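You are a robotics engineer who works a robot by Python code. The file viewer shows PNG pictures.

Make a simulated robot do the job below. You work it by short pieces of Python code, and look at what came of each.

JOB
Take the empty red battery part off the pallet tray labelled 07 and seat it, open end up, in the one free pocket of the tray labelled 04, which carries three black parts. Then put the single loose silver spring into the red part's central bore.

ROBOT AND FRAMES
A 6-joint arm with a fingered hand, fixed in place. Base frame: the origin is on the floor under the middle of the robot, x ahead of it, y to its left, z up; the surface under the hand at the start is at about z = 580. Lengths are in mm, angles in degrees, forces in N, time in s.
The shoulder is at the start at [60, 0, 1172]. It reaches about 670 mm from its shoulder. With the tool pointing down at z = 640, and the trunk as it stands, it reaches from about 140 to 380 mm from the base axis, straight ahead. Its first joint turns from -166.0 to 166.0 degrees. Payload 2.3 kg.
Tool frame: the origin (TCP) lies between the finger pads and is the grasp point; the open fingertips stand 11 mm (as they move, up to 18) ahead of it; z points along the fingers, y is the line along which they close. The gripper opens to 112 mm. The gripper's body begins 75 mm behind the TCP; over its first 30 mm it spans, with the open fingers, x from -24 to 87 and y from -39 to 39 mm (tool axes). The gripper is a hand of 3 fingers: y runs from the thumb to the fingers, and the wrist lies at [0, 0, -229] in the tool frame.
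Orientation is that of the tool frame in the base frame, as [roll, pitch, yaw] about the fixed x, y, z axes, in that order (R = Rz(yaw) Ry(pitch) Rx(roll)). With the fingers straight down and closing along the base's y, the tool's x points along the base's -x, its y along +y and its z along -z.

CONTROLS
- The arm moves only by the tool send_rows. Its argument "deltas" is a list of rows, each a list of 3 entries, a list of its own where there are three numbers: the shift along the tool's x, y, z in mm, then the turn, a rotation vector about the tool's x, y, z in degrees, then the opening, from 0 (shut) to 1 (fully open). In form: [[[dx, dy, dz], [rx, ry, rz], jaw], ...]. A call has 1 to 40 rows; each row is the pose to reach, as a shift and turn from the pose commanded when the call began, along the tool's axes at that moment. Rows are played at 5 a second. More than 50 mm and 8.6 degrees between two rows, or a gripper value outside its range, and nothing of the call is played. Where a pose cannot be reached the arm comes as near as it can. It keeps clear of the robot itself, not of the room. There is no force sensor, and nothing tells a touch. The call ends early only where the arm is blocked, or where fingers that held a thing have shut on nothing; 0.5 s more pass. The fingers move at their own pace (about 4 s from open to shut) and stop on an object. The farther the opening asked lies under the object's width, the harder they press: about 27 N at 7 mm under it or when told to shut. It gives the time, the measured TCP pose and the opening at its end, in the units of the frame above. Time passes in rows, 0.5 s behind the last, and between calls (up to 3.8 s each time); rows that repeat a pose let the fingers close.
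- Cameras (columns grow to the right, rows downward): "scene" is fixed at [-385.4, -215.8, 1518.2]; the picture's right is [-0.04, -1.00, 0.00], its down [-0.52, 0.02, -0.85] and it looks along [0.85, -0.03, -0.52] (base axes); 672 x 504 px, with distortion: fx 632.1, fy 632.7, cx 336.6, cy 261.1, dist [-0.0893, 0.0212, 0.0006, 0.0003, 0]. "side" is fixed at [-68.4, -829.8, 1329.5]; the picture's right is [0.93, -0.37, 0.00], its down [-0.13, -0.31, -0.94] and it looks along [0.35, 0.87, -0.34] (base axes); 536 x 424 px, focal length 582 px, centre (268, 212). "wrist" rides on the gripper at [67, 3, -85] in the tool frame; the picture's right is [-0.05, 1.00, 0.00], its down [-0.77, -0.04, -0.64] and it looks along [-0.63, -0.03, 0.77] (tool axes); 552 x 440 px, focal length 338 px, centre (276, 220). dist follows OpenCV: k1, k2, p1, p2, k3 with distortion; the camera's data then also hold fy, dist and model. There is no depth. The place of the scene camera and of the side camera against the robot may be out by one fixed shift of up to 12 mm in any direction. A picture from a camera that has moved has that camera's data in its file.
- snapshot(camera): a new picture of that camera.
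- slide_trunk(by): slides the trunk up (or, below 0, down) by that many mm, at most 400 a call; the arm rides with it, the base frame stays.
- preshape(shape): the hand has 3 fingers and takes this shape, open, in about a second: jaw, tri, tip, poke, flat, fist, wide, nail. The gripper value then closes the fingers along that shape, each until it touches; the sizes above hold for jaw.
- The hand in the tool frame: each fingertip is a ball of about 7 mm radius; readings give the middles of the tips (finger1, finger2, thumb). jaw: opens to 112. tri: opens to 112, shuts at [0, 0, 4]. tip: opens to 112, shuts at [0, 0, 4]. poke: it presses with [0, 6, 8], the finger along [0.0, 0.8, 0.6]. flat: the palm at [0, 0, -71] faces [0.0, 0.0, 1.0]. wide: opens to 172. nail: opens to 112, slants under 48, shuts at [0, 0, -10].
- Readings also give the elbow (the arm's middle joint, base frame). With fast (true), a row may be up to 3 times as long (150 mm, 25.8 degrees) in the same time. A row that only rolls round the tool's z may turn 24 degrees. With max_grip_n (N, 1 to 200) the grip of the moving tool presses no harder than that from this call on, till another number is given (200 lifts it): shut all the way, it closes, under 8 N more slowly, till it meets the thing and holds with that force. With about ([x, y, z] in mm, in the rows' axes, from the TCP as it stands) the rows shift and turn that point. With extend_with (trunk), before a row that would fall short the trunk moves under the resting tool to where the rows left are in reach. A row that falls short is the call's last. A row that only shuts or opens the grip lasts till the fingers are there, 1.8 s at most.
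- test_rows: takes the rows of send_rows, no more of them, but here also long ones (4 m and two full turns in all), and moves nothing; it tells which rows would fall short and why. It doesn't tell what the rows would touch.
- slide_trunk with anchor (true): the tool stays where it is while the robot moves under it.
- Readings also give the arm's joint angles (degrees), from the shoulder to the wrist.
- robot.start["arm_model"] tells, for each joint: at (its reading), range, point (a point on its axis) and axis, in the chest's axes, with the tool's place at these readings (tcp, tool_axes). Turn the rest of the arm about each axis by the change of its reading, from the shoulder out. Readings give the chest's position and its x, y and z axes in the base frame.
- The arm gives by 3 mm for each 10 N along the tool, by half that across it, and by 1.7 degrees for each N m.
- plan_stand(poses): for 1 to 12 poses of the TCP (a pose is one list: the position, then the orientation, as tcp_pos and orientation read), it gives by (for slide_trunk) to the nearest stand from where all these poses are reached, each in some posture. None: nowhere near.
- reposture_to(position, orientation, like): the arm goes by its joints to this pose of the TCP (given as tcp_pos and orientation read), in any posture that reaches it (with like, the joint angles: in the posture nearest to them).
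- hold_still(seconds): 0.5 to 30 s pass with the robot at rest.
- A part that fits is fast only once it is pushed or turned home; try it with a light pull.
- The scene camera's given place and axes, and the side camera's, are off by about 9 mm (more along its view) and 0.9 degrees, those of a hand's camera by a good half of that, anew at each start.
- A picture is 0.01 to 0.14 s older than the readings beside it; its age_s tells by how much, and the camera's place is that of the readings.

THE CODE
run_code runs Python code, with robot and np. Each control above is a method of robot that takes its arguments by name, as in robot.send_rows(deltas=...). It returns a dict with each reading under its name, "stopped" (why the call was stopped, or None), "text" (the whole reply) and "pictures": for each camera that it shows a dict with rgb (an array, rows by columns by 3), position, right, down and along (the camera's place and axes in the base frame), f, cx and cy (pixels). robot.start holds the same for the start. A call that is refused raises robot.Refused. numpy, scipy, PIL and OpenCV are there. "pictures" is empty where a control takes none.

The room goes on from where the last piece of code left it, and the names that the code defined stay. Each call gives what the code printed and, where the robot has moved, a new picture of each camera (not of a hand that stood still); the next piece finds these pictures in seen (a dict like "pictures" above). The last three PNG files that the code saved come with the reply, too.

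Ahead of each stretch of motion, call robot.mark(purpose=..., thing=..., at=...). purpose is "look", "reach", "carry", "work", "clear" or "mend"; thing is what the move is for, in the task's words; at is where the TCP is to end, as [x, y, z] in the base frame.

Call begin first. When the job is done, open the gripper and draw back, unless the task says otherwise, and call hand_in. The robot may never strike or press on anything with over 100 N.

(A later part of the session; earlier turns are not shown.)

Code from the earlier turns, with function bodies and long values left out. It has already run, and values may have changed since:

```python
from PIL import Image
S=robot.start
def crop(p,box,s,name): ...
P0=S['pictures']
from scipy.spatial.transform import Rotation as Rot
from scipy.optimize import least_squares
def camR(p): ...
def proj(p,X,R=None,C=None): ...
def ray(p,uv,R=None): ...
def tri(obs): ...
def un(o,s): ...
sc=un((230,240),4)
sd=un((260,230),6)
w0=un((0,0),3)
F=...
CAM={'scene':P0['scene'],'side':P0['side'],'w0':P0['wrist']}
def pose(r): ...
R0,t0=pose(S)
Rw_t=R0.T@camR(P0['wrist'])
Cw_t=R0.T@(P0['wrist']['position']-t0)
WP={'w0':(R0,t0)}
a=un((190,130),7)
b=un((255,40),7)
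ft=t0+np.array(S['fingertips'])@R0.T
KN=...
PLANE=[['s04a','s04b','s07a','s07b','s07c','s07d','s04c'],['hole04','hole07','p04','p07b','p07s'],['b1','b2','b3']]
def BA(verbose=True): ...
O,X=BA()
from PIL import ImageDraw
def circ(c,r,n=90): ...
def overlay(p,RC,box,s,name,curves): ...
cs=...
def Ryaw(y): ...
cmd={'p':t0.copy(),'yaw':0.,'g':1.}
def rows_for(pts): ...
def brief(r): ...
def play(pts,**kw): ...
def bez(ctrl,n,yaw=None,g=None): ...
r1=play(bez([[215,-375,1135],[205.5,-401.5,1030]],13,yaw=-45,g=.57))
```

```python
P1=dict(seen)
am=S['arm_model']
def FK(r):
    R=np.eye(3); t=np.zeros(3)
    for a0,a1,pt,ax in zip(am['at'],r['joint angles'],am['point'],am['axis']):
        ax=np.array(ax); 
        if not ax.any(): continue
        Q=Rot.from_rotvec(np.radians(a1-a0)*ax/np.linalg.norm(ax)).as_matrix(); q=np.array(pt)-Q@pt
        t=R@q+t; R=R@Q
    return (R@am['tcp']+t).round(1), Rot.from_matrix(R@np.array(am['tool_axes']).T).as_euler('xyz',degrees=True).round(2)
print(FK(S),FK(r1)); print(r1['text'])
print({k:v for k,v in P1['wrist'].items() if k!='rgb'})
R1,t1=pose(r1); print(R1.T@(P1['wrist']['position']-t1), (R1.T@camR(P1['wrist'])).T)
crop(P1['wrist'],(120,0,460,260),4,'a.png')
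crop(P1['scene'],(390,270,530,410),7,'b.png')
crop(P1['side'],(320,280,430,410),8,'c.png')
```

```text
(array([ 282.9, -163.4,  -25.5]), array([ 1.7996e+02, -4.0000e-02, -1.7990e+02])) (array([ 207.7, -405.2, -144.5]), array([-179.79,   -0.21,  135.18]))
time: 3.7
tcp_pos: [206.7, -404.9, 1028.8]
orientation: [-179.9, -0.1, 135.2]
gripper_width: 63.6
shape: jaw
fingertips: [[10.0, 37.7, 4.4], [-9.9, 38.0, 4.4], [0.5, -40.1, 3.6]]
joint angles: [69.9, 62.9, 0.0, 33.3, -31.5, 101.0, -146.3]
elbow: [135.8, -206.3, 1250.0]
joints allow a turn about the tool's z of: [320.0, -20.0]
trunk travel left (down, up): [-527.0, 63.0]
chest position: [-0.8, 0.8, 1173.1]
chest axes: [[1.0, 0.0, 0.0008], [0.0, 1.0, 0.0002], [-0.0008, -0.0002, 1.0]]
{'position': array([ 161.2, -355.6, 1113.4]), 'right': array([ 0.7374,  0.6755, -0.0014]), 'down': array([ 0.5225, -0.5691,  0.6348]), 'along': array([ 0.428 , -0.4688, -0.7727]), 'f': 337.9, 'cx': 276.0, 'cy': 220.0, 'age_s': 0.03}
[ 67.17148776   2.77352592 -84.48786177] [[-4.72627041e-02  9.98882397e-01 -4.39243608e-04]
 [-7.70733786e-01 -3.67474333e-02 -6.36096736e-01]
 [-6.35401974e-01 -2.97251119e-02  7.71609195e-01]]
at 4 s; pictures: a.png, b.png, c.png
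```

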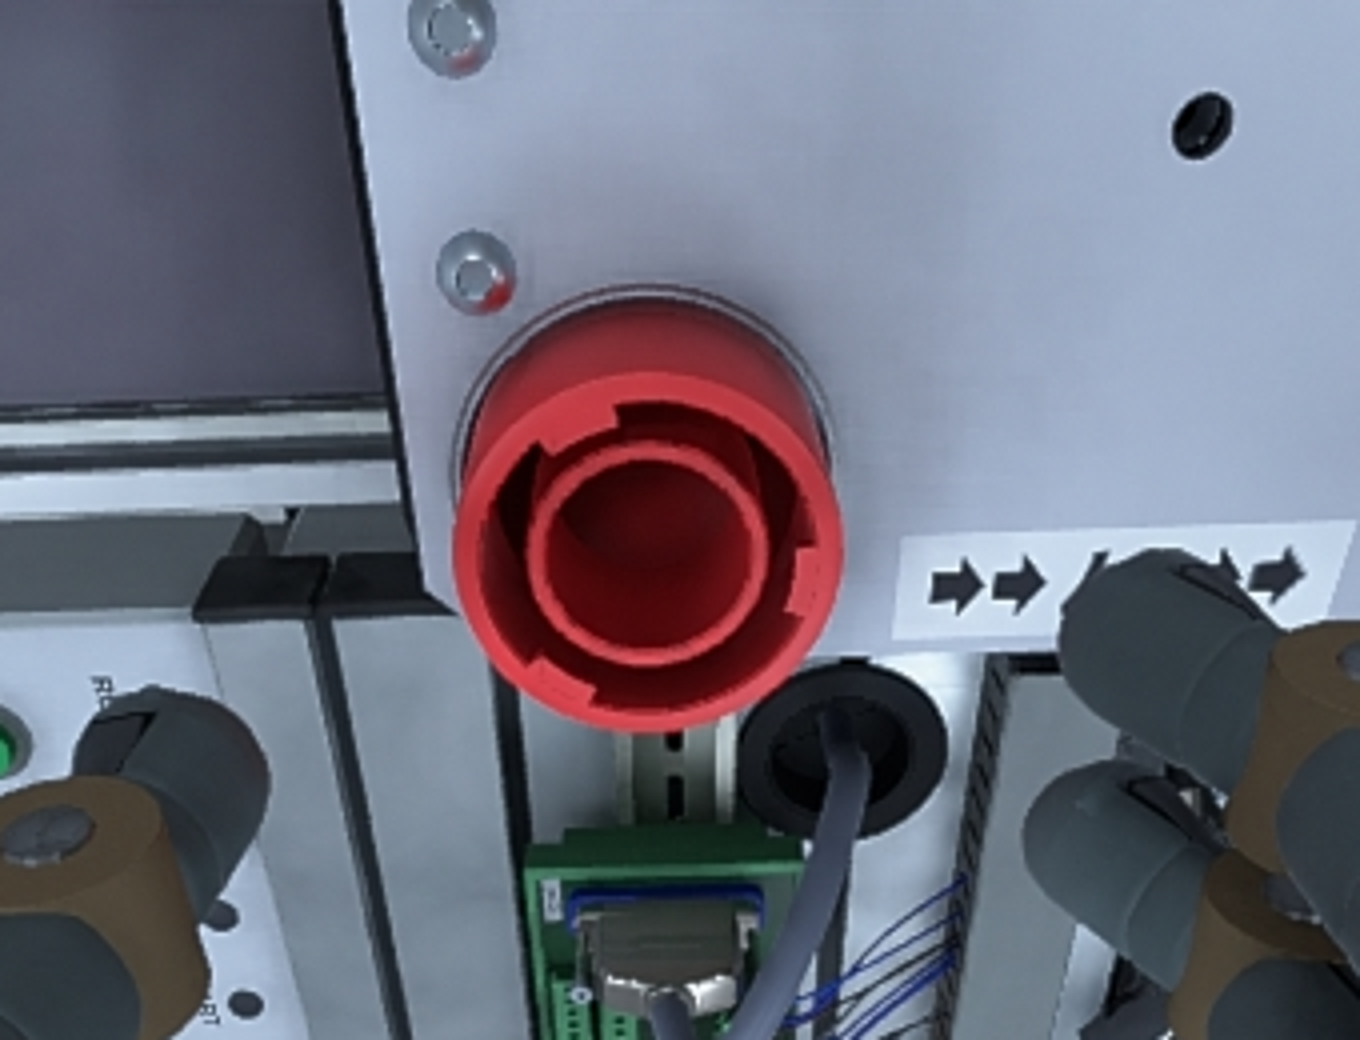

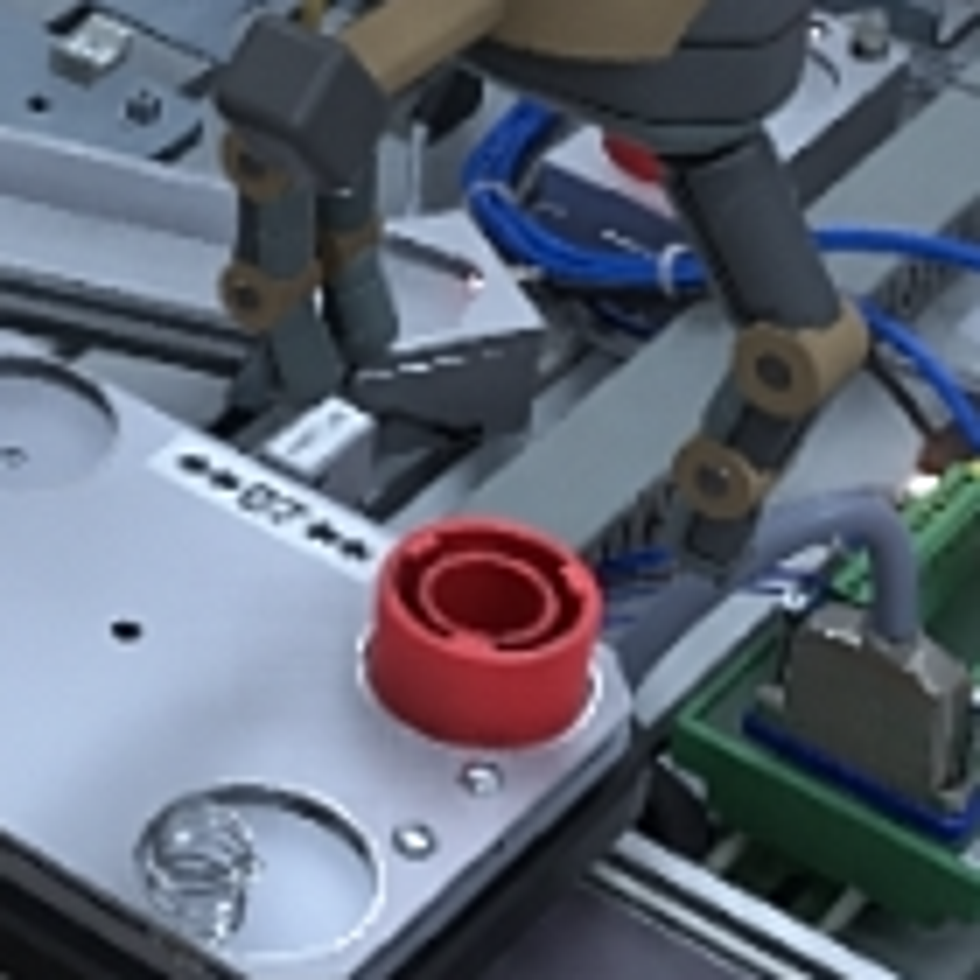

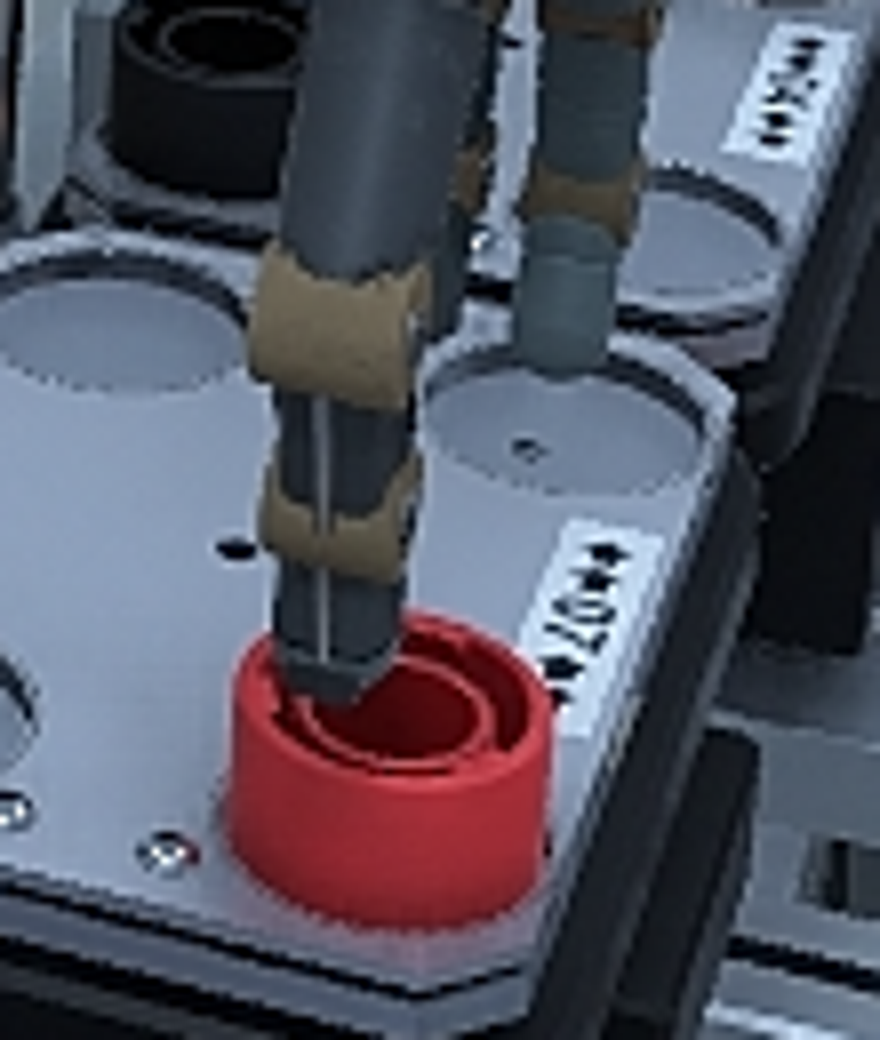

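```python
from scipy.ndimage import map_coordinates, gaussian_filter
Rw_t=Rot.from_matrix([R0.T@camR(P0['wrist']),R1.T@camR(P1['wrist'])]).mean().as_matrix(); Cw_t=np.array([67,2.6,-84.9])
def pose2(r,p):
    R,t=pose(r); Rb=camR(p)@Rw_t.T; tb=p['position']-Rb@Cw_t
    print('read',t,'cam',tb.round(1),Rot.from_matrix(Rb).as_euler('xyz',degrees=True).round(2))
    return Rot.from_matrix([R,Rb]).mean().as_matrix(),(t+tb)/2
WP['w0']=pose2(S,P0['wrist']); WP['w1']=pose2(r1,P1['wrist']); CAM['w1']=P1['wrist']
def onplane(p,RC,uv,z):
    d=ray(p,uv,RC[0]); return RC[1]+d*(z-RC[1][2])/d[2]
def fitc(pts):
    pts=np.array(pts); f=lambda x:np.hypot(pts[:,0]-x[0],pts[:,1]-x[1])-x[2]
    A=np.c_[2*pts[:,:2],np.ones(len(pts))]; q=np.linalg.lstsq(A,(pts[:,:2]**2).sum(1),rcond=None)[0]
    s=least_squares(f,[q[0],q[1],np.sqrt(q[2]+q[0]**2+q[1]**2)],loss='soft_l1',f_scale=.1); return s.x,np.median(abs(f(s.x)))
def edgefit(p,RC,c,r,img,sign,span=1.5,angs=None,ridge=False):
    c=np.array(c,float); angs=np.arange(0,360,4) if angs is None else angs
    for it in range(3):
        pts=[]; rr=np.arange(r-span,r+span,.03)
        for a_ in np.radians(angs):
            Q=c+np.outer(rr,[np.cos(a_),np.sin(a_),0]); uv=proj(p,Q,*RC)
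            if uv.min()<1 or uv[:,0].max()>img.shape[1]-2 or uv[:,1].max()>img.shape[0]-2: continue
            v=map_coordinates(img,[uv[:,1],uv[:,0]],order=3,prefilter=False)
            pts.append(Q[np.argmax(sign*(v if ridge else np.gradient(v)))])
        x,e=fitc(pts); c[:2]=x[:2]; r=x[2]
    return c,r,e
def wcam(R,t): return (R@O['tool'][0],t+R@O['tool'][1])
w1=un((120,0),4); RC=wcam(*WP['w1'])
c0=onplane(CAM['w1'],RC,w1(648,560),989.5)
im=P1['wrist']['rgb'].astype(float)
co=edgefit(CAM['w1'],RC,c0,19.7,im[...,0]-im[...,1]*.8,-1); ci=edgefit(CAM['w1'],RC,c0,11.3,im[...,0],1,ridge=True); print(co,ci)
F['red']['w1']=proj(CAM['w1'],co[0],*RC)[0]
F['s07c']['w1']=w1(452,29);F['s07d']['w1']=w1(476,274);F['hole07']['w1']=w1(1202,125)
F['dot07']=dict(scene=sc(648,380),side=sd(756,638),w0=w0(168,173),w1=np.array([514.3,100.3]))
ft=WP['w0'][1]+np.array(S['fingertips'])@WP['w0'][0].T
ft1=WP['w1'][1]+np.array(r1['fingertips'])@WP['w1'][0].T
a1=un((390,270),7); b1=un((320,280),8)
KN=[('scene',ft[0],a(152,675),1.),('scene',ft[2],a(885,630),1.),('side',ft[0],b(339,750),.7),('side',ft[1],b(427,744),.7),('side',ft[2],b(697,900),.7),
('side',ft1[1],b1(563,335),.8),('side',ft1[2],b1(336,643),.8),('scene',ft1[1],a1(366,333),1.),('scene',ft1[0],a1(312,368),1.),
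('tool',np.array(r1['fingertips'][0]),w1(1152,636),2.5),('tool',np.array(r1['fingertips'][1]),w1(1100,835),2.5),('tool',np.array(r1['fingertips'][2]),w1(178,777),2.5)]
O,X=BA()
print(O['tool'][1], WP['w1'][0].T@(X['red']-WP['w1'][1]))
```

```text
read [ 281.4 -161.  1147.5] cam [ 281.5 -161.6 1147.7] [-1.7998e+02  1.2000e-01 -1.7991e+02]
read [ 206.7 -404.9 1028.8] cam [ 206.8 -404.7 1028.5] [-1.7992e+02 -2.0000e-02  1.3521e+02]
(array([ 206.47847594, -403.33563752,  989.5       ]), np.float64(19.51465881311847), np.float64(0.03424735029484083)) (array([ 205.85612898, -402.72443818,  989.5       ]), np.float64(11.186077192603664), np.float64(0.030847516737778413))
21.579151538925906 [[-0.62  0.72 -0.34]
 [-5.51 -1.44 -5.81]
 [-0.22 -0.47 -0.05]
 [-2.14  2.1   4.14]
 [-0.    0.22 -0.3 ]
 [-3.92 -2.65 -3.67]
 [-5.94  0.47 -1.03]] [0.18 0.26 0.16 0.73 0.64 0.64]
hole04 [ 340.9 -220.2  971. ] [1.  0.7 0.7] {'scene': (0.2, -0.3), 'side': (0.0, 0.2), 'w0': (0.2, -0.1)}
hole07 [ 219.9 -341.5  971. ] [0.6 0.5 0.7] {'scene': (-0.0, 0.0), 'side': (-0.0, 0.2), 'w1': (0.0, 0.0)}
s04a [ 283.1 -262.8  971.5] [0.8 0.6 0.7] {'scene': (0.1, -0.4), 'side': (-0.3, -0.1), 'w0': (-0.1, 0.0)}
s04b [ 298.2 -277.9  971.6] [0.8 0.6 0.7] {'scene': (0.1, -0.1), 'side': (0.1, 0.1), 'w0': (0.1, -0.1)}
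s07a [ 263.  -282.8  971.6] [0.7 0.5 0.7] {'scene': (-0.0, -0.1), 'side': (-0.0, -0.1), 'w0': (-0.1, -0.0)}
s07b [ 278.4 -297.9  971.6] [0.8 0.6 0.7] {'scene': (-0.1, -0.0), 'side': (0.1, 0.1), 'w0': (0.0, -0.1)}
s07c [ 162.3 -384.   971.6] [0.5 0.5 0.7] {'scene': (-0.0, 0.0), 'side': (-0.1, 0.0), 'w1': (0.0, 0.0)}
s07d [ 177.2 -399.1  971.6] [0.5 0.5 0.7] {'scene': (-0.1, -0.0), 'side': (0.0, 0.1), 'w1': (0.0, -0.0)}
s04c [ 399.2 -177.   971.6] [1.3 0.8 0.7] {'scene': (-0.2, -0.2), 'side': (0.4, 0.1), 'w0': (-0.0, -0.3)}
led [ 272.6 -164.6  995.7] [0.8 0.6 0.9] {'scene': (0.0, -0.2), 'side': (0.0, 0.2), 'w0': (0.1, -0.1)}
b1 [ 277.7 -234.3  990. ] [0.7 0.5 0.7] {'scene': (0.1, 0.2), 'side': (-0.1, 0.0), 'w0': (0.0, 0.1)}
b2 [ 354.8 -157.4  989.9] [1.1 0.7 0.7] {'scene': (-0.3, 0.1), 'side': (-0.1, -0.4), 'w0': (-0.3, 0.1)}
b3 [ 403.  -206.3  989.9] [1.3 0.8 0.7] {'scene': (0.1, 0.3), 'side': (0.2, -0.2), 'w0': (0.1, -0.1)}
red [ 205.9 -404.4  990.3] [0.5 0.5 0.7] {'scene': (0.2, -0.2), 'side': (0.4, -0.1), 'w1': (-0.0, -0.2)}
p04 [ 326.2 -282.9  970.9] [0.9 0.6 0.7] {'scene': (0.0, 0.1), 'side': (-0.4, -0.2), 'w0': (-0.2, 0.3)}
p07b [ 281.6 -327.4  971. ] [0.8 0.6 0.7] {'scene': (0.4, 0.2), 'side': (-0.6, 0.0), 'w0': (0.0, 0.3)}
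p07s [ 156.8 -356.6  971. ] [0.6 0.6 0.7] {'scene': (-0.1, -0.0), 'side': (-0.0, 0.1)}
sprtop [ 152.9 -343.5  983.7] [1.3 1.2 1.4] {'scene': (0.1, 0.5), 'side': (0.3, -0.4)}
sprbot [ 152.6 -344.2  965.4] [1.3 1.2 1.5] {'scene': (-0.0, -0.2), 'side': (-0.1, 0.2)}
dot07 [ 276.9 -327.5  966.2] [0.8 0.6 0.8] {'scene': (-0.1, 0.3), 'side': (0.1, 0.0), 'w0': (-0.0, -0.1), 'w1': (0.1, 0.1)}
scene [0.1 0.3]
scene [-1.2  0.6]
side [0.1 0.5]
side [0.5 0.2]
side [-0.4 -0.3]
side [0.4 0.3]
side [ 0.1 -1.6]
scene [ 0.1 -0.8]
scene [-0.9  1.4]
tool [-2.4  0.4]
tool [0.1 1.7]
tool [-0.7  0.6]
[ 6.30786682e+01 -4.82217435e-02 -8.85654697e+01] [ 0.92062208 -0.25562136 38.31841813]
at 4 s; pictures: none, as the robot has not moved
```

```python
cmd['p']=np.array([206.8,-404.7,1028.7])
robot.mark(purpose='reach',thing='red battery part on tray 07',at=[206,-404.4,985.5])
pts=bez([[206,-404.4,985.5]],5,g=.47)
pts+=[(pts[-1][0],-45,0.)]
r2=play(pts,max_grip_n=15)
```

```text
{'time': 6.6, 'stopped': None, 'tcp_pos': [205.5, -403.9, 986.4], 'orientation': [-179.9, -0.1, 135.2], 'gripper_width': 32.4, 'fingertips': [[10.2, 23.3, 3.4], [-11.0, 23.2, 4.4], [0.5, -23.2, 2.4]], 'joint angles': [70.0, 63.7, 0.0, 42.9, -25.8, 87.3, -140.5], 'chest position': [-0.8, 0.7, 1173.1]} cmd {'p': array([ 206. , -404.4,  985.5]), 'yaw': -45.0, 'g': 0.0}
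at 7 s; pictures: scene, wrist, side
```

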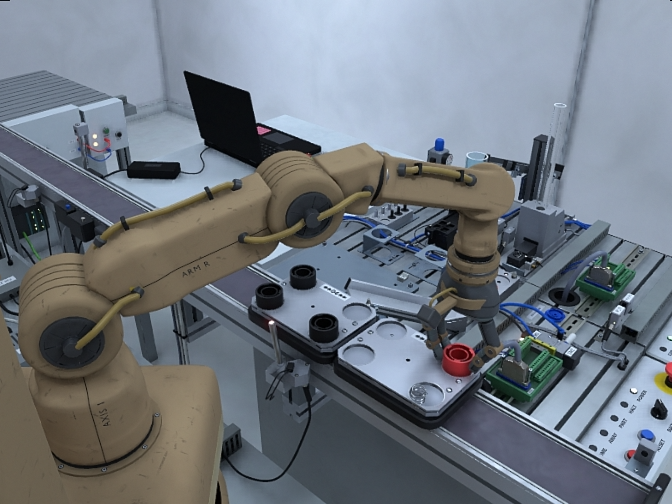

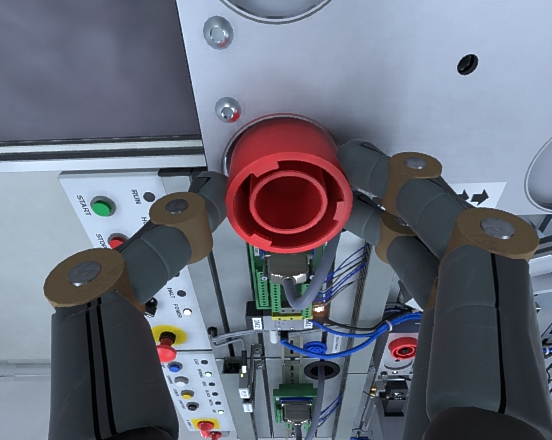

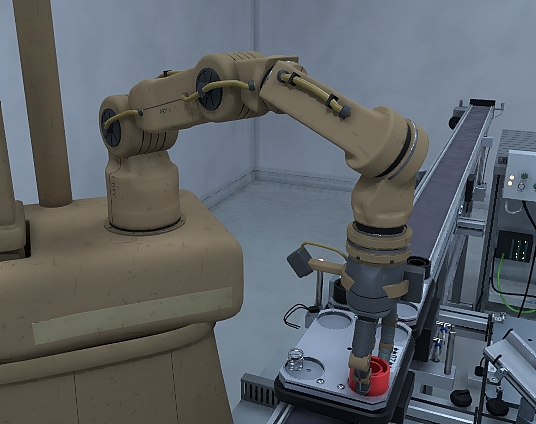

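```python
P2=dict(seen); T2=pose2(r2,P2['wrist'])
def rimpts(p,RC,c,n,r,img,sign,span,angs,ridge=False):
    n=np.array(n)/np.linalg.norm(n); e1=np.cross([0,1,0],n); e1/=np.linalg.norm(e1); e2=np.cross(n,e1)
    out=[]; rr=np.arange(r-span,r+span,.03)
    for a_ in np.radians(angs):
        uv=proj(p,c+np.outer(rr,np.cos(a_)*e1+np.sin(a_)*e2),*RC)
        v=map_coordinates(img,[uv[:,1],uv[:,0]],order=3,prefilter=False)
        out.append(uv[np.argmax(sign*(v if ridge else np.gradient(v)))])
    return np.array(out)
def fit3d(p,c,r=19.55):
    RC=O['tool']; im=p['rgb'].astype(float); img=im[...,0]-.8*im[...,1]; x=np.r_[c,0,0]
    for span in (2.,1.2,.8):
        uv=rimpts(p,RC,x[:3],[x[3],x[4],1],r,img,-1,span,np.arange(0,360,3))
        D=np.array([ray(p,u,RC[0]) for u in uv])
        def f(x):
            n=np.array([x[3],x[4],1]); Q=RC[1]+D*(((x[:3]-RC[1])@n)/(D@n))[:,None]
            return np.linalg.norm(Q-x[:3],axis=1)-r
        s=least_squares(f,x,loss='cauchy',f_scale=.08); x=s.x
    return x[:3].round(2),np.degrees(x[3:]).round(1),np.median(abs(f(x))).round(3)
print(fit3d(P1['wrist'],[.9,-.3,38.3]))
c=onplane(P2['wrist'],O['tool'],(289,203),-4.5); print(c); f2=fit3d(P2['wrist'],c); print(f2)
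RC=wcam(*T2)
overlay(P2['wrist'],RC,(170,0,490,270),4,'a.png',[(circ(X['red'],19.55),'yellow'),(circ([*X['red'][:2],971],19.55),'cyan'),(np.array([X[k] for k in('s07c','s07d','hole07')]),'lime')])
crop(P2['scene'],(410,300,520,400),9,'b.png'); crop(P2['side'],(330,320,410,410),10,'c.png')
```

```text
read [ 205.5 -403.9  986.4] cam [ 205.8 -403.8  987.2] [-179.9     0.    135.23]
(array([ 1.4 , -0.43, 36.91]), array([0., 0.]), np.float64(0.042))
[ 1.16203264  1.34554235 -4.5       ]
(array([ 2.52,  0.94, -3.12]), array([-188.4,    7.2]), np.float64(0.036))
at 7 s; pictures: a.png, b.png, c.png
```

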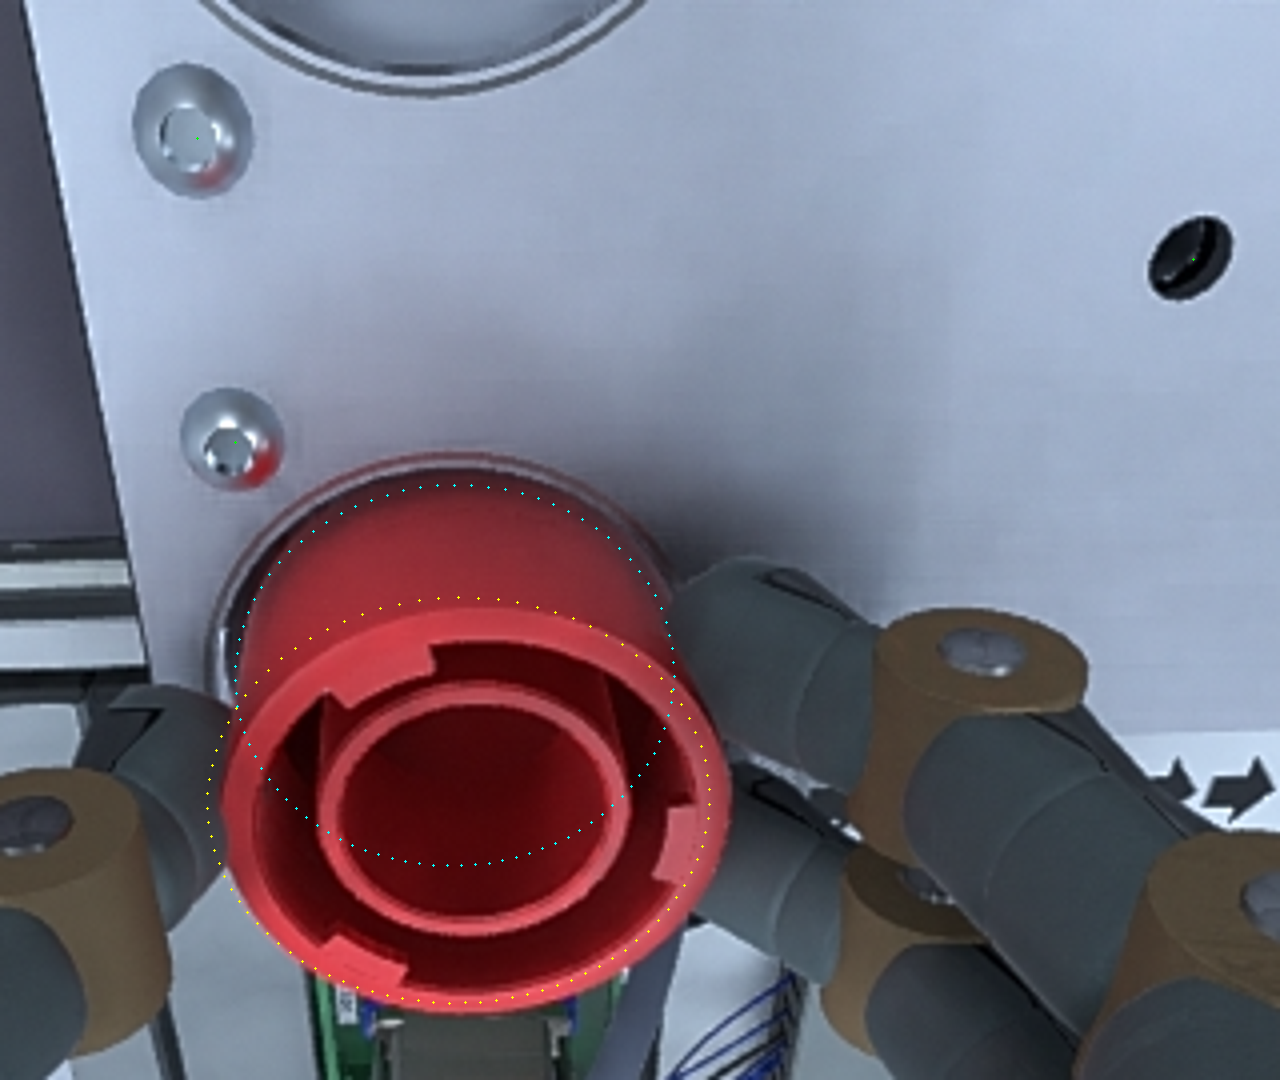

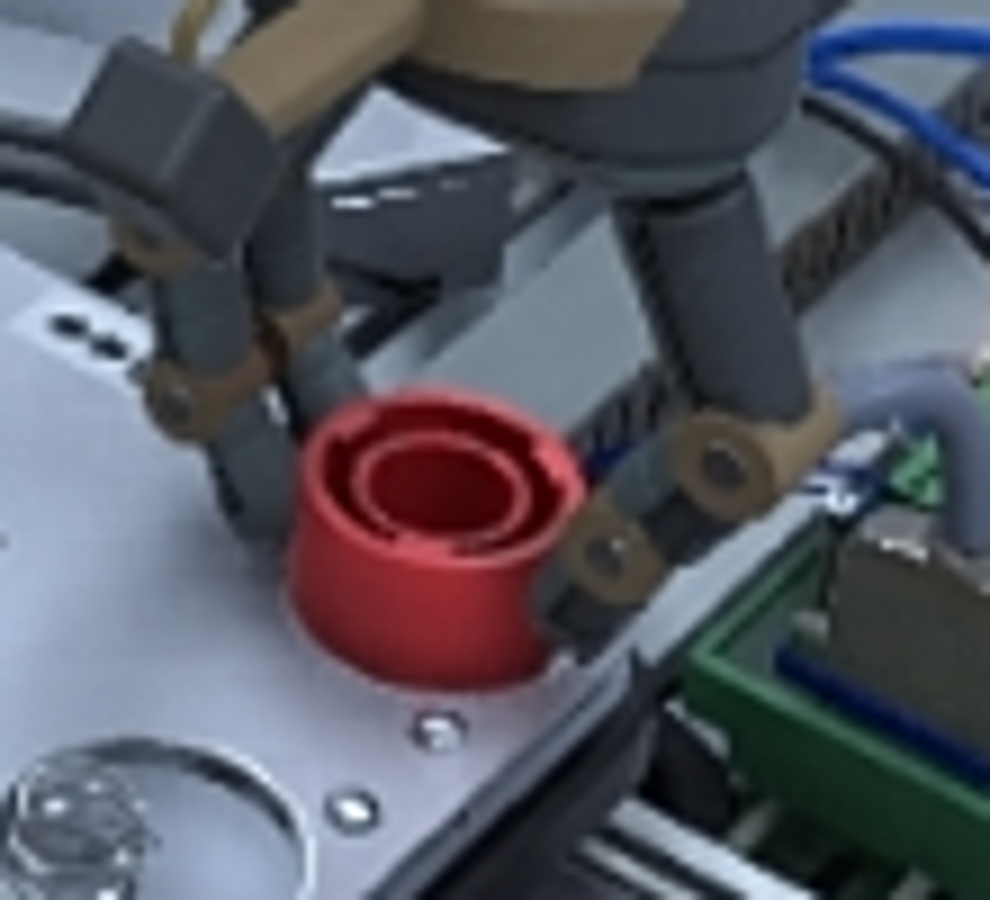

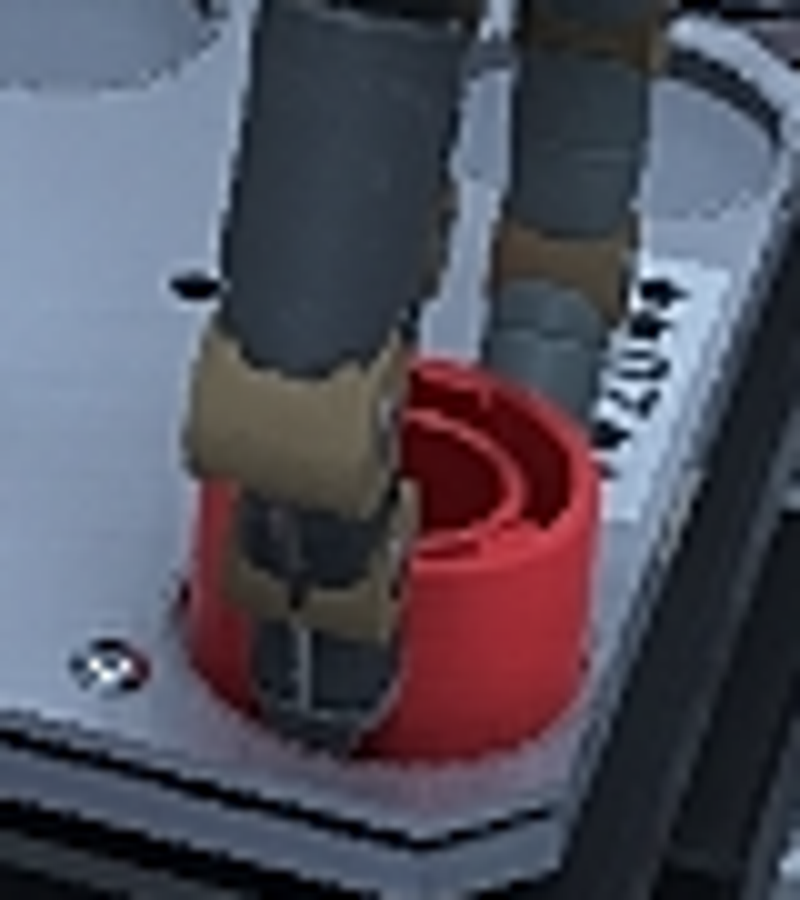

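```python
def fit3d(p,c,r=19.7):
    RC=O['tool']; im=p['rgb'].astype(float); img=im[...,0]-.4*im[...,1]; x=np.r_[c,0.1,0.1]
    for span in (2.,1.2,.8):
        uv=rimpts(p,RC,x[:3],[x[3]/57.3,x[4]/57.3,1],r,img,-1,span,np.arange(0,360,3))
        D=np.array([ray(p,u,RC[0]) for u in uv])
        def f(x):
            n=np.array([x[3]/57.3,x[4]/57.3,1]); Q=RC[1]+D*(((x[:3]-RC[1])@n)/(D@n))[:,None]
            return np.linalg.norm(Q-x[:3],axis=1)-r
        s=least_squares(f,x,loss='soft_l1',f_scale=.05,bounds=([-300]*3+[-25]*2,[300]*3+[25]*2)); x=s.x
    return x[:3].round(2),x[3:].round(1),np.median(abs(f(x))).round(3)
print(fit3d(P1['wrist'],[.9,-.3,38.3])); f2=fit3d(P2['wrist'],c); print(f2)
if np.abs(f2[1]).max()<7:
    robot.mark(purpose='carry',thing='red battery part to the free pocket of tray 04',at=[326.2,-283.2,986])
    up=[([206,-404.4,z],-45,0.) for z in (988,994,1003)]
    keep=cmd['p'].copy(); P=np.array([[206,-404.4,1003],[206,-404.4,1045],[326.2,-283.2,1045],[326.2,-283.2,1012]])
    from math import comb
    for s in (.09,.2,.32,.45,.58,.7,.81,.9,.97,1):
        up.append((sum(comb(3,k)*s**k*(1-s)**(3-k)*P[k] for k in range(4)),-45,0.))
    r3=play(up)
```

```text
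(array([ 1.04, -0.47, 37.52]), array([ 0.2, -0.2]), np.float64(0.095))
(array([-0.73,  1.1 , -4.64]), array([ 0.6, -1.4]), np.float64(0.04))
{'time': 10.1, 'stopped': None, 'tcp_pos': [325.8, -280.3, 1012.6], 'orientation': [179.8, 0.1, 135.1], 'gripper_width': 32.0, 'fingertips': [[10.3, 22.5, 4.5], [-11.0, 23.2, 4.4], [0.5, -23.2, 2.4]], 'joint angles': [46.6, 45.9, 0.0, 71.0, -20.6, 74.4, -112.5], 'chest position': [-0.4, 1.2, 1173.1]} cmd {'p': array([ 326.2, -283.2, 1012. ]), 'yaw': -45.0, 'g': 0.0}
at 10 s; pictures: scene, wrist, side
```

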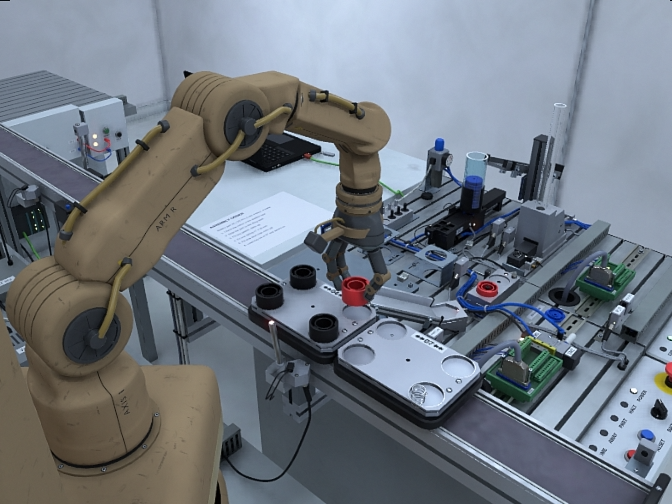

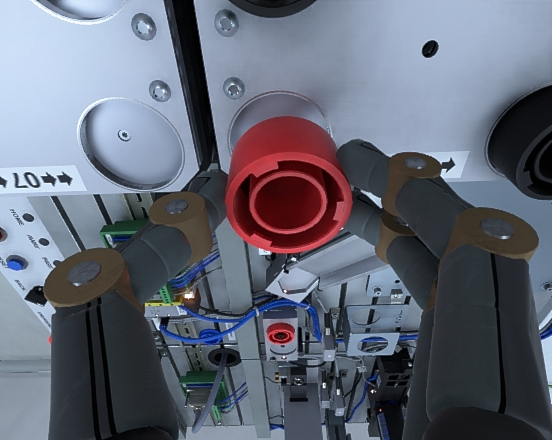

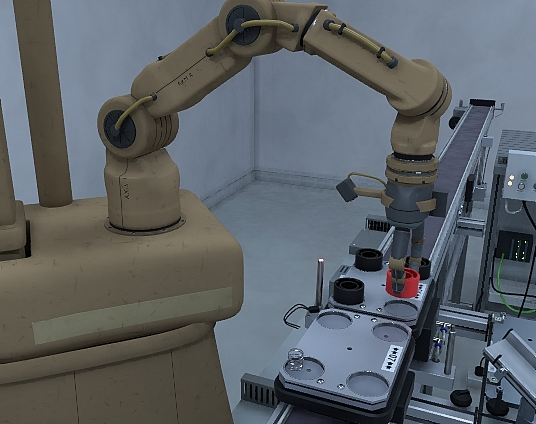

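```python
P3=dict(seen); T3=pose2(r3,P3['wrist']); print(FK(r2),FK(r3))
f3=fit3d(P3['wrist'],f2[0]); print(f3)
RC=wcam(*T3)
overlay(P3['wrist'],RC,(60,0,460,260),3,'a.png',[(circ(X['p04'],21.5),'lime'),(circ(X['p07b'],21.5),'lime'),(np.array([X[k] for k in('s07a','s07b','s04a','s04b','hole04','dot07')]),'red')])
crop(P3['wrist'],(110,0,350,180),6,'b.png')
crop(P3['side'],(350,240,450,350),9,'c.png')
```

```text
read [ 325.8 -280.3 1012.6] cam [ 326.7 -280.9 1013.6] [1.798e+02 1.600e-01 1.351e+02]
(array([ 206.5, -404.5, -186.2]), array([-179.75,   -0.18,  135.07])) (array([ 327.1, -281.4, -160.2]), array([ 1.7983e+02, -9.0000e-02,  1.3502e+02]))
(array([-0.72,  1.  , -4.75]), array([ 0.6, -1.4]), np.float64(0.045))
at 10 s; pictures: a.png, b.png, c.png
```

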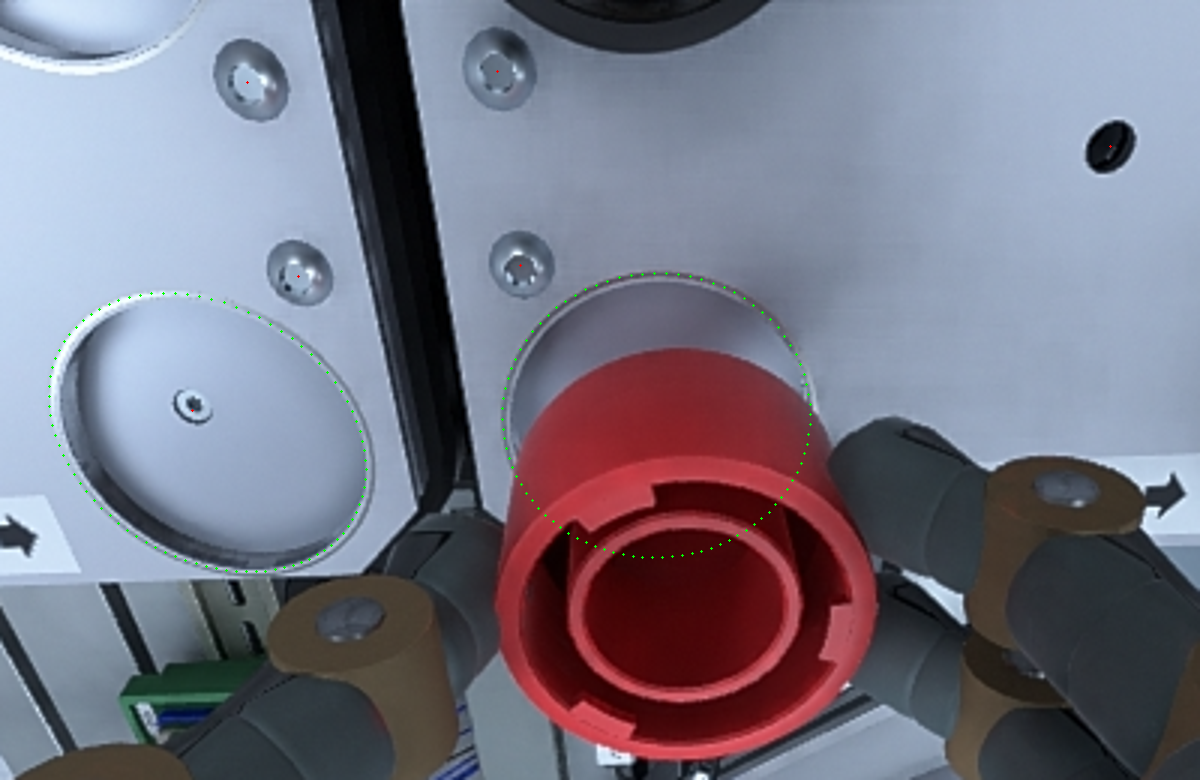

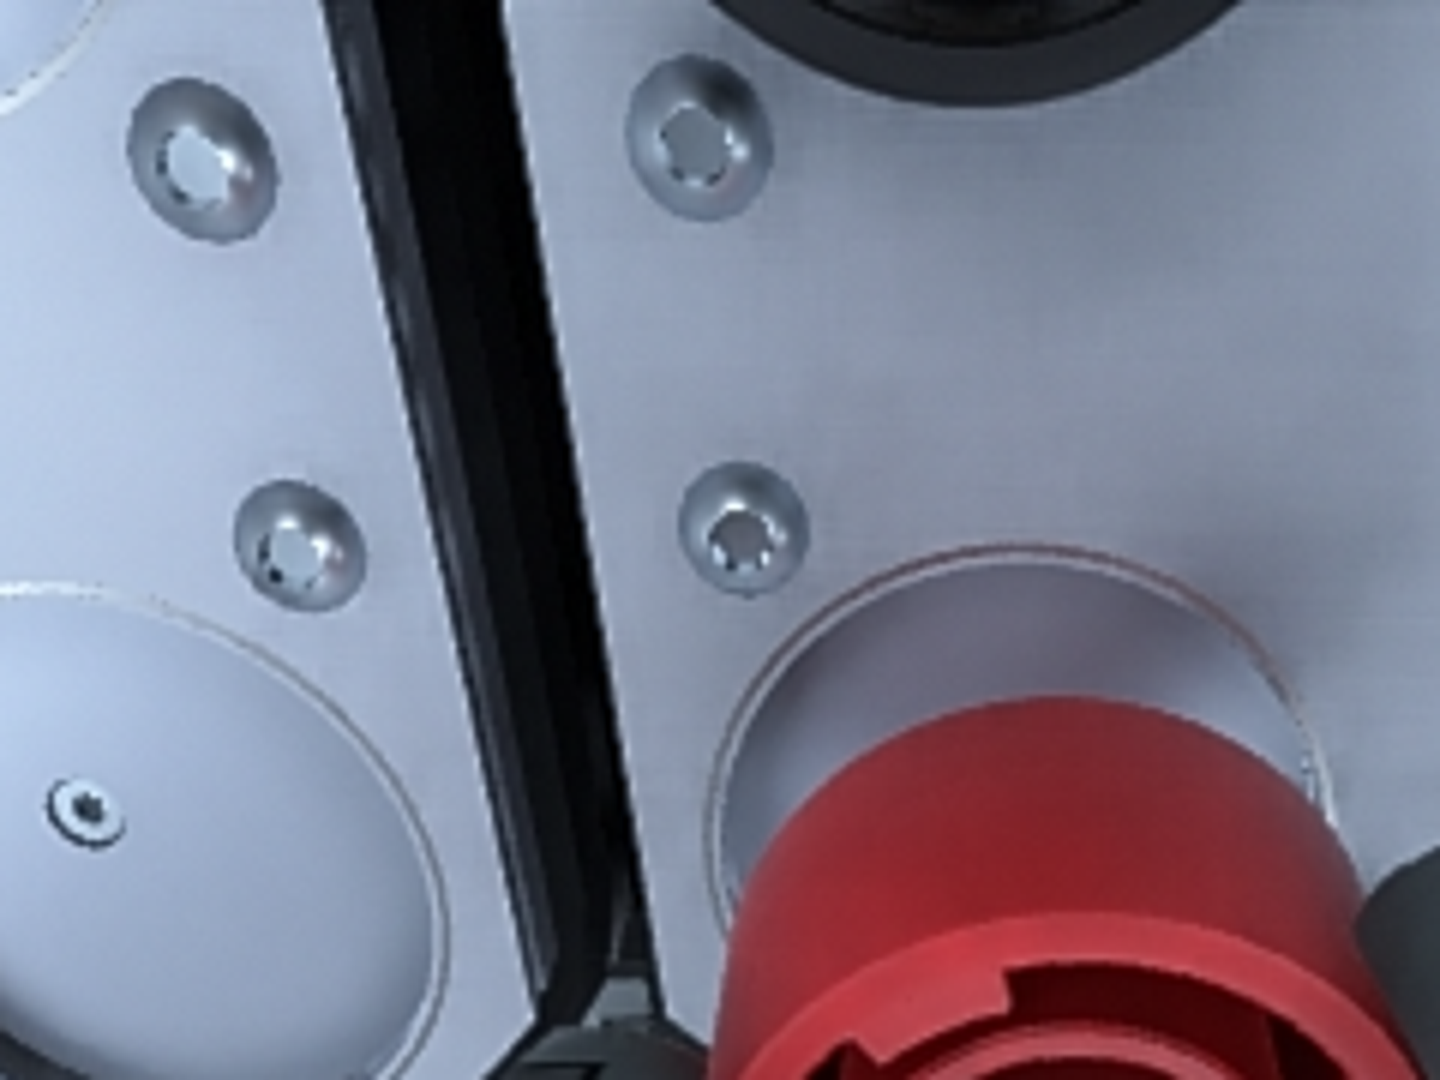

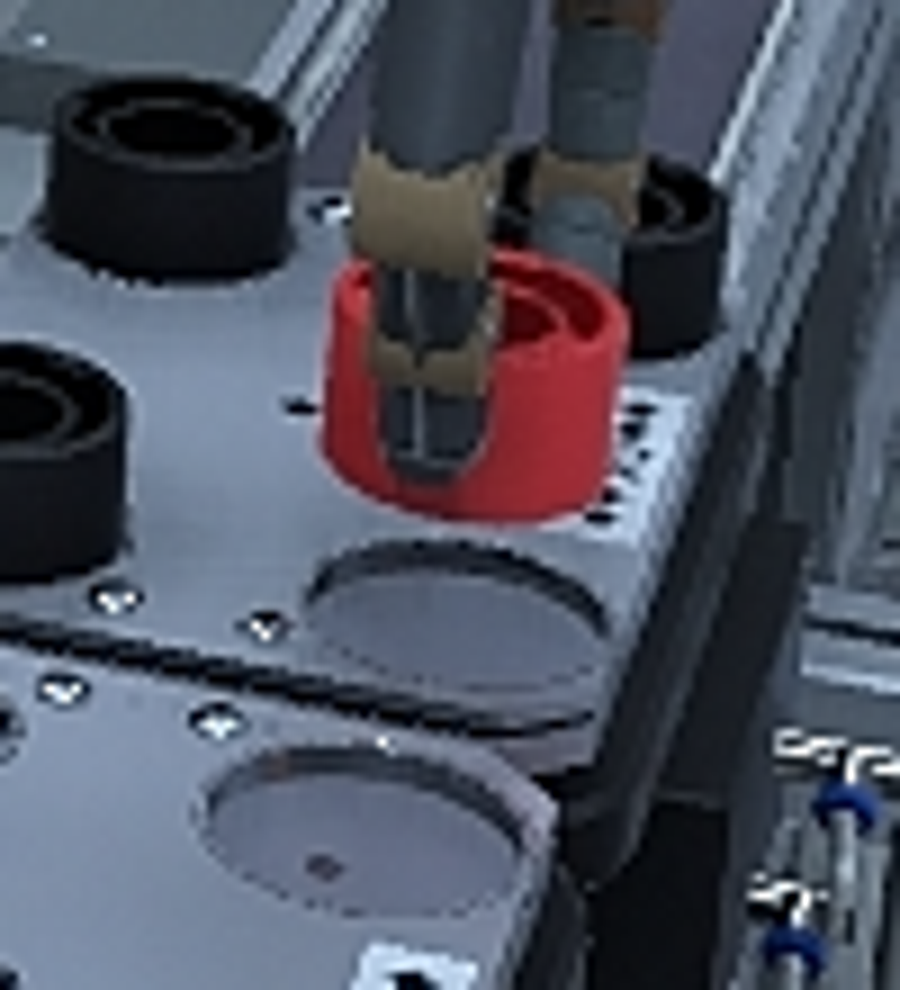

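```python
w3=un((110,0),6)
pp=[onplane(P3['wrist'],RC,w3(*u),971) for u in [(703,830),(745,686),(850,583),(1020,541),(1180,582),(1280,668),(1335,810),(720,930)]]
print(fitc(pp))
g=P3['wrist']['rgb'].astype(float)[...,1]
e=edgefit(P3['wrist'],RC,[*fitc(pp)[0][:2],971],21.5,g,-1,span=.7,angs=np.arange(80,230,3),ridge=True); print(e)
e7=edgefit(P3['wrist'],RC,X['p07b']+[.3,.3,0],21.5,g,-1,span=.7,angs=np.arange(-20,110,3),ridge=True); print(e7)
bot_t=f3[0]+24*np.array([f3[1][0]/57.3,f3[1][1]/57.3,1]); bot=T3[1]+T3[0]@bot_t; top=T3[1]+T3[0]@f3[0]; print(bot_t,bot,top)
overlay(P3['wrist'],RC,(200,70,380,270),6,'a.png',[(circ(e[0],e[1]),'lime'),(circ(bot,19.7),'cyan'),(circ(top,19.7),'yellow')])
overlay(P3['side'],O['side'],(365,255,435,330),12,'b.png',[(circ(e[0],e[1]),'lime'),(circ(bot,19.7),'cyan'),(circ(top,19.7),'yellow')])
overlay(P3['scene'],O['scene'],(325,265,395,330),12,'c.png',[(circ(e[0],e[1]),'lime'),(circ(bot,19.7),'cyan'),(circ(top,19.7),'yellow')])
```

```text
(array([ 326.57466385, -282.75879371,   22.05344235]), np.float64(0.051707818886939094))
(array([ 326.68452045, -282.84016442,  971.        ]), np.float64(21.6796265909152), np.float64(0.021897133665799373))
(array([ 282.74891098, -324.62239532,  970.99639159]), np.float64(19.380180094914827), np.float64(0.15513429907730014))
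[-0.4686911   0.41361257 19.25      ] [ 326.95458351 -280.62085844  993.84472588] [ 327.44844618 -280.4028392  1017.84713354]
at 10 s; pictures: a.png, b.png, c.png
```

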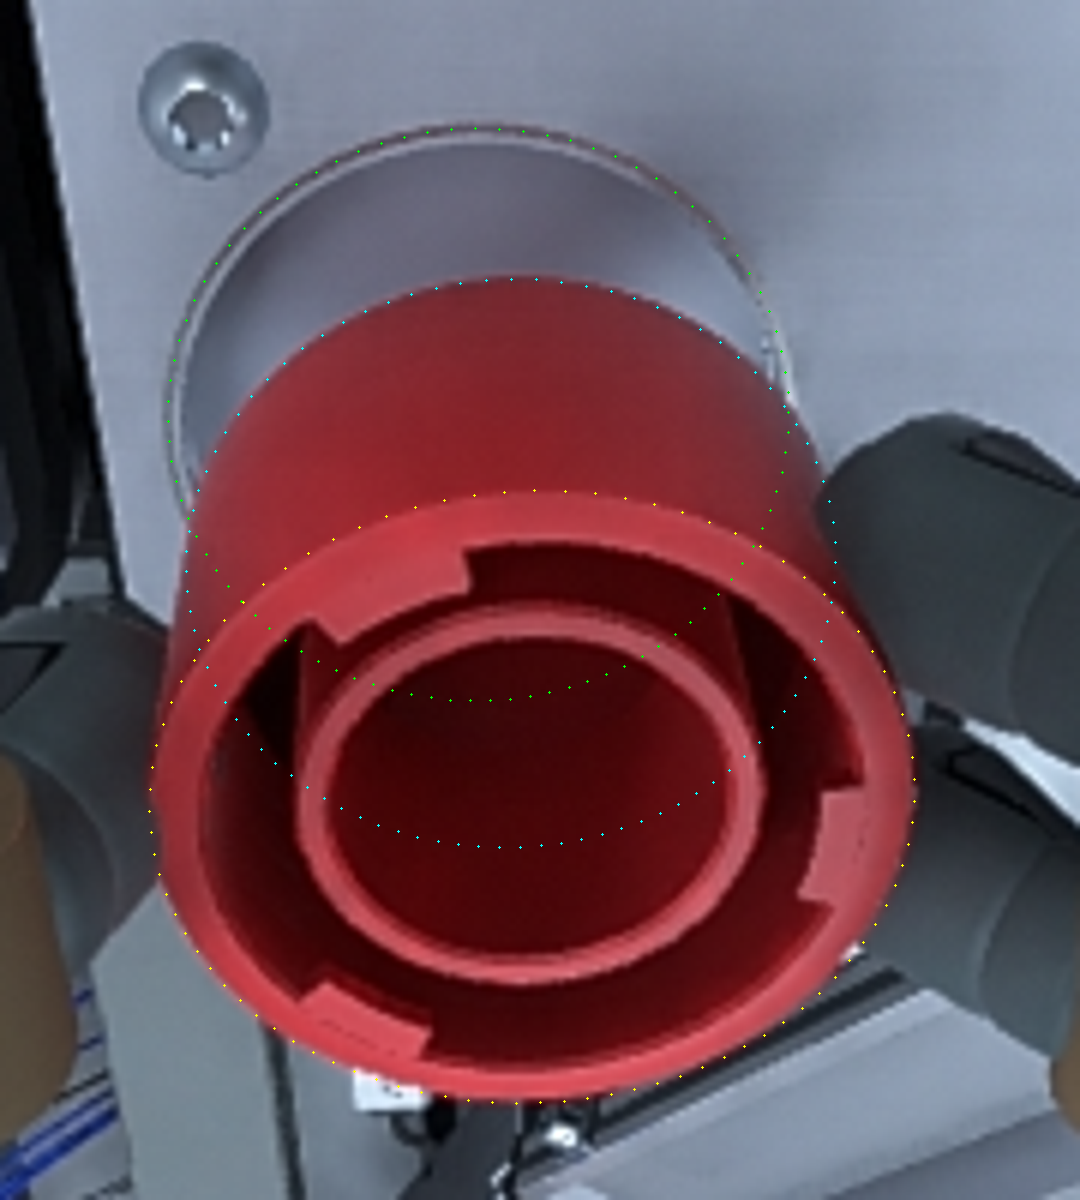

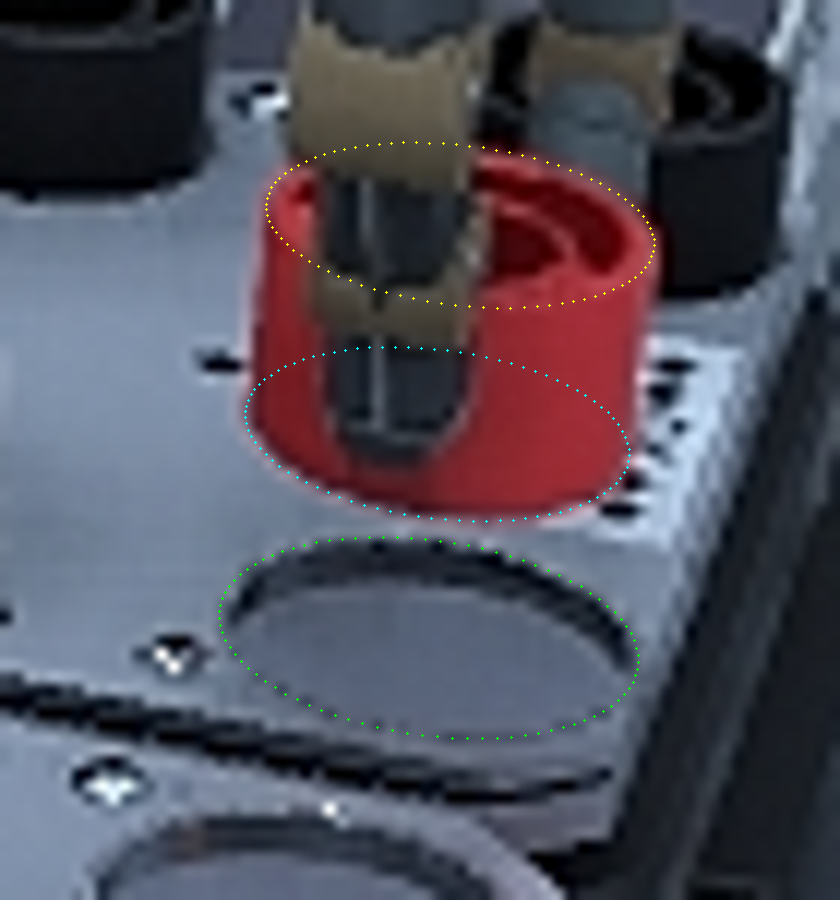

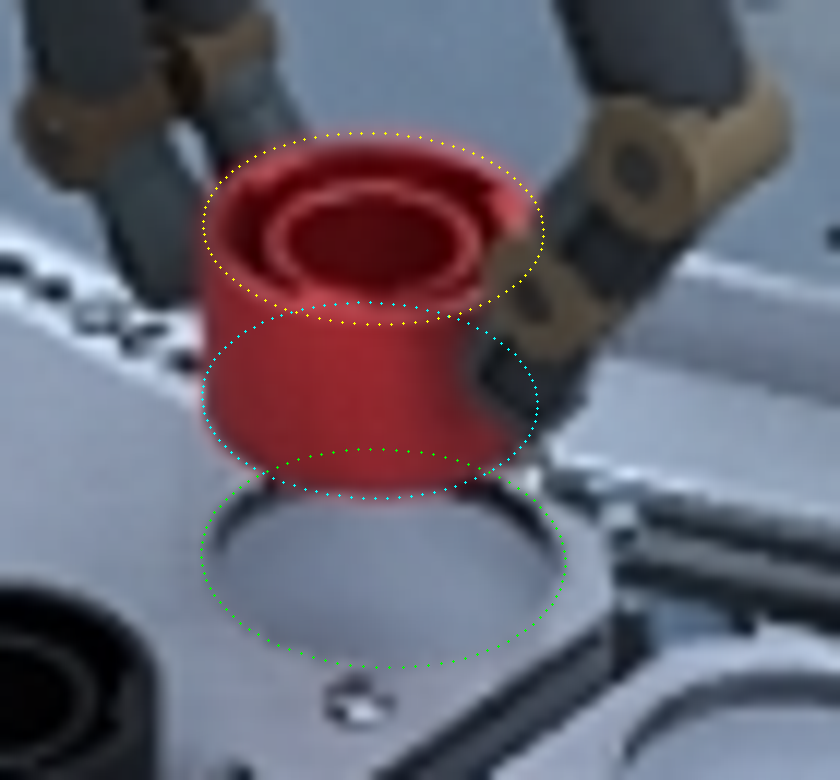

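```python
robot.mark(purpose='carry',thing='red battery part to the free pocket of tray 04',at=[325.9,-282.8,985.8])
b0=cmd['p'].copy(); d=np.array([-.35,-2.2,0])
pts=[(b0+d*k+[0,0,-h],-45,0.) for k,h in((.4,3),(.8,9),(1,15),(1,19.5),(1,22.5),(1,25),(1,26.6),(1,27.3))]
r4=play(pts)
p=robot.snapshot(camera='wrist')['pictures']['wrist']; T4=pose2(r4,p); f4=fit3d(p,f3[0]); print(f4,T4[1]+T4[0]@f4[0])
overlay(p,wcam(*T4),(190,0,490,270),4,'a.png',[(circ(e[0],e[1]),'lime'),(np.array([X[k] for k in('s04a','s04b','hole04')]),'red')])
crop(robot.snapshot(camera='side')['pictures']['side'],(325,250,445,345),9,'b.png')
```

```text
{'time': 11.9, 'stopped': None, 'tcp_pos': [324.9, -283.5, 989.2], 'orientation': [179.9, 0.2, 135.0], 'gripper_width': 32.6, 'fingertips': [[10.3, 22.5, 4.5], [-9.8, 24.0, 3.8], [0.5, -23.2, 2.4]], 'joint angles': [46.9, 48.9, 0.0, 72.2, -19.0, 69.1, -111.0], 'chest position': [0.1, -0.9, 1172.5]} cmd {'p': array([ 325.85, -285.4 ,  984.7 ]), 'yaw': -45.0, 'g': 0.0}
read [ 324.9 -283.5  989.2] cam [ 325.7 -283.6  988. ] [1.7993e+02 1.4000e-01 1.3515e+02]
(array([-0.82,  1.3 , -5.59]), array([ 0.4, -3.3]), np.float64(0.048)) [ 326.77545588 -283.18876186  994.17674521]
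at 12 s; pictures: scene, wrist, side, a.png, b.png
```

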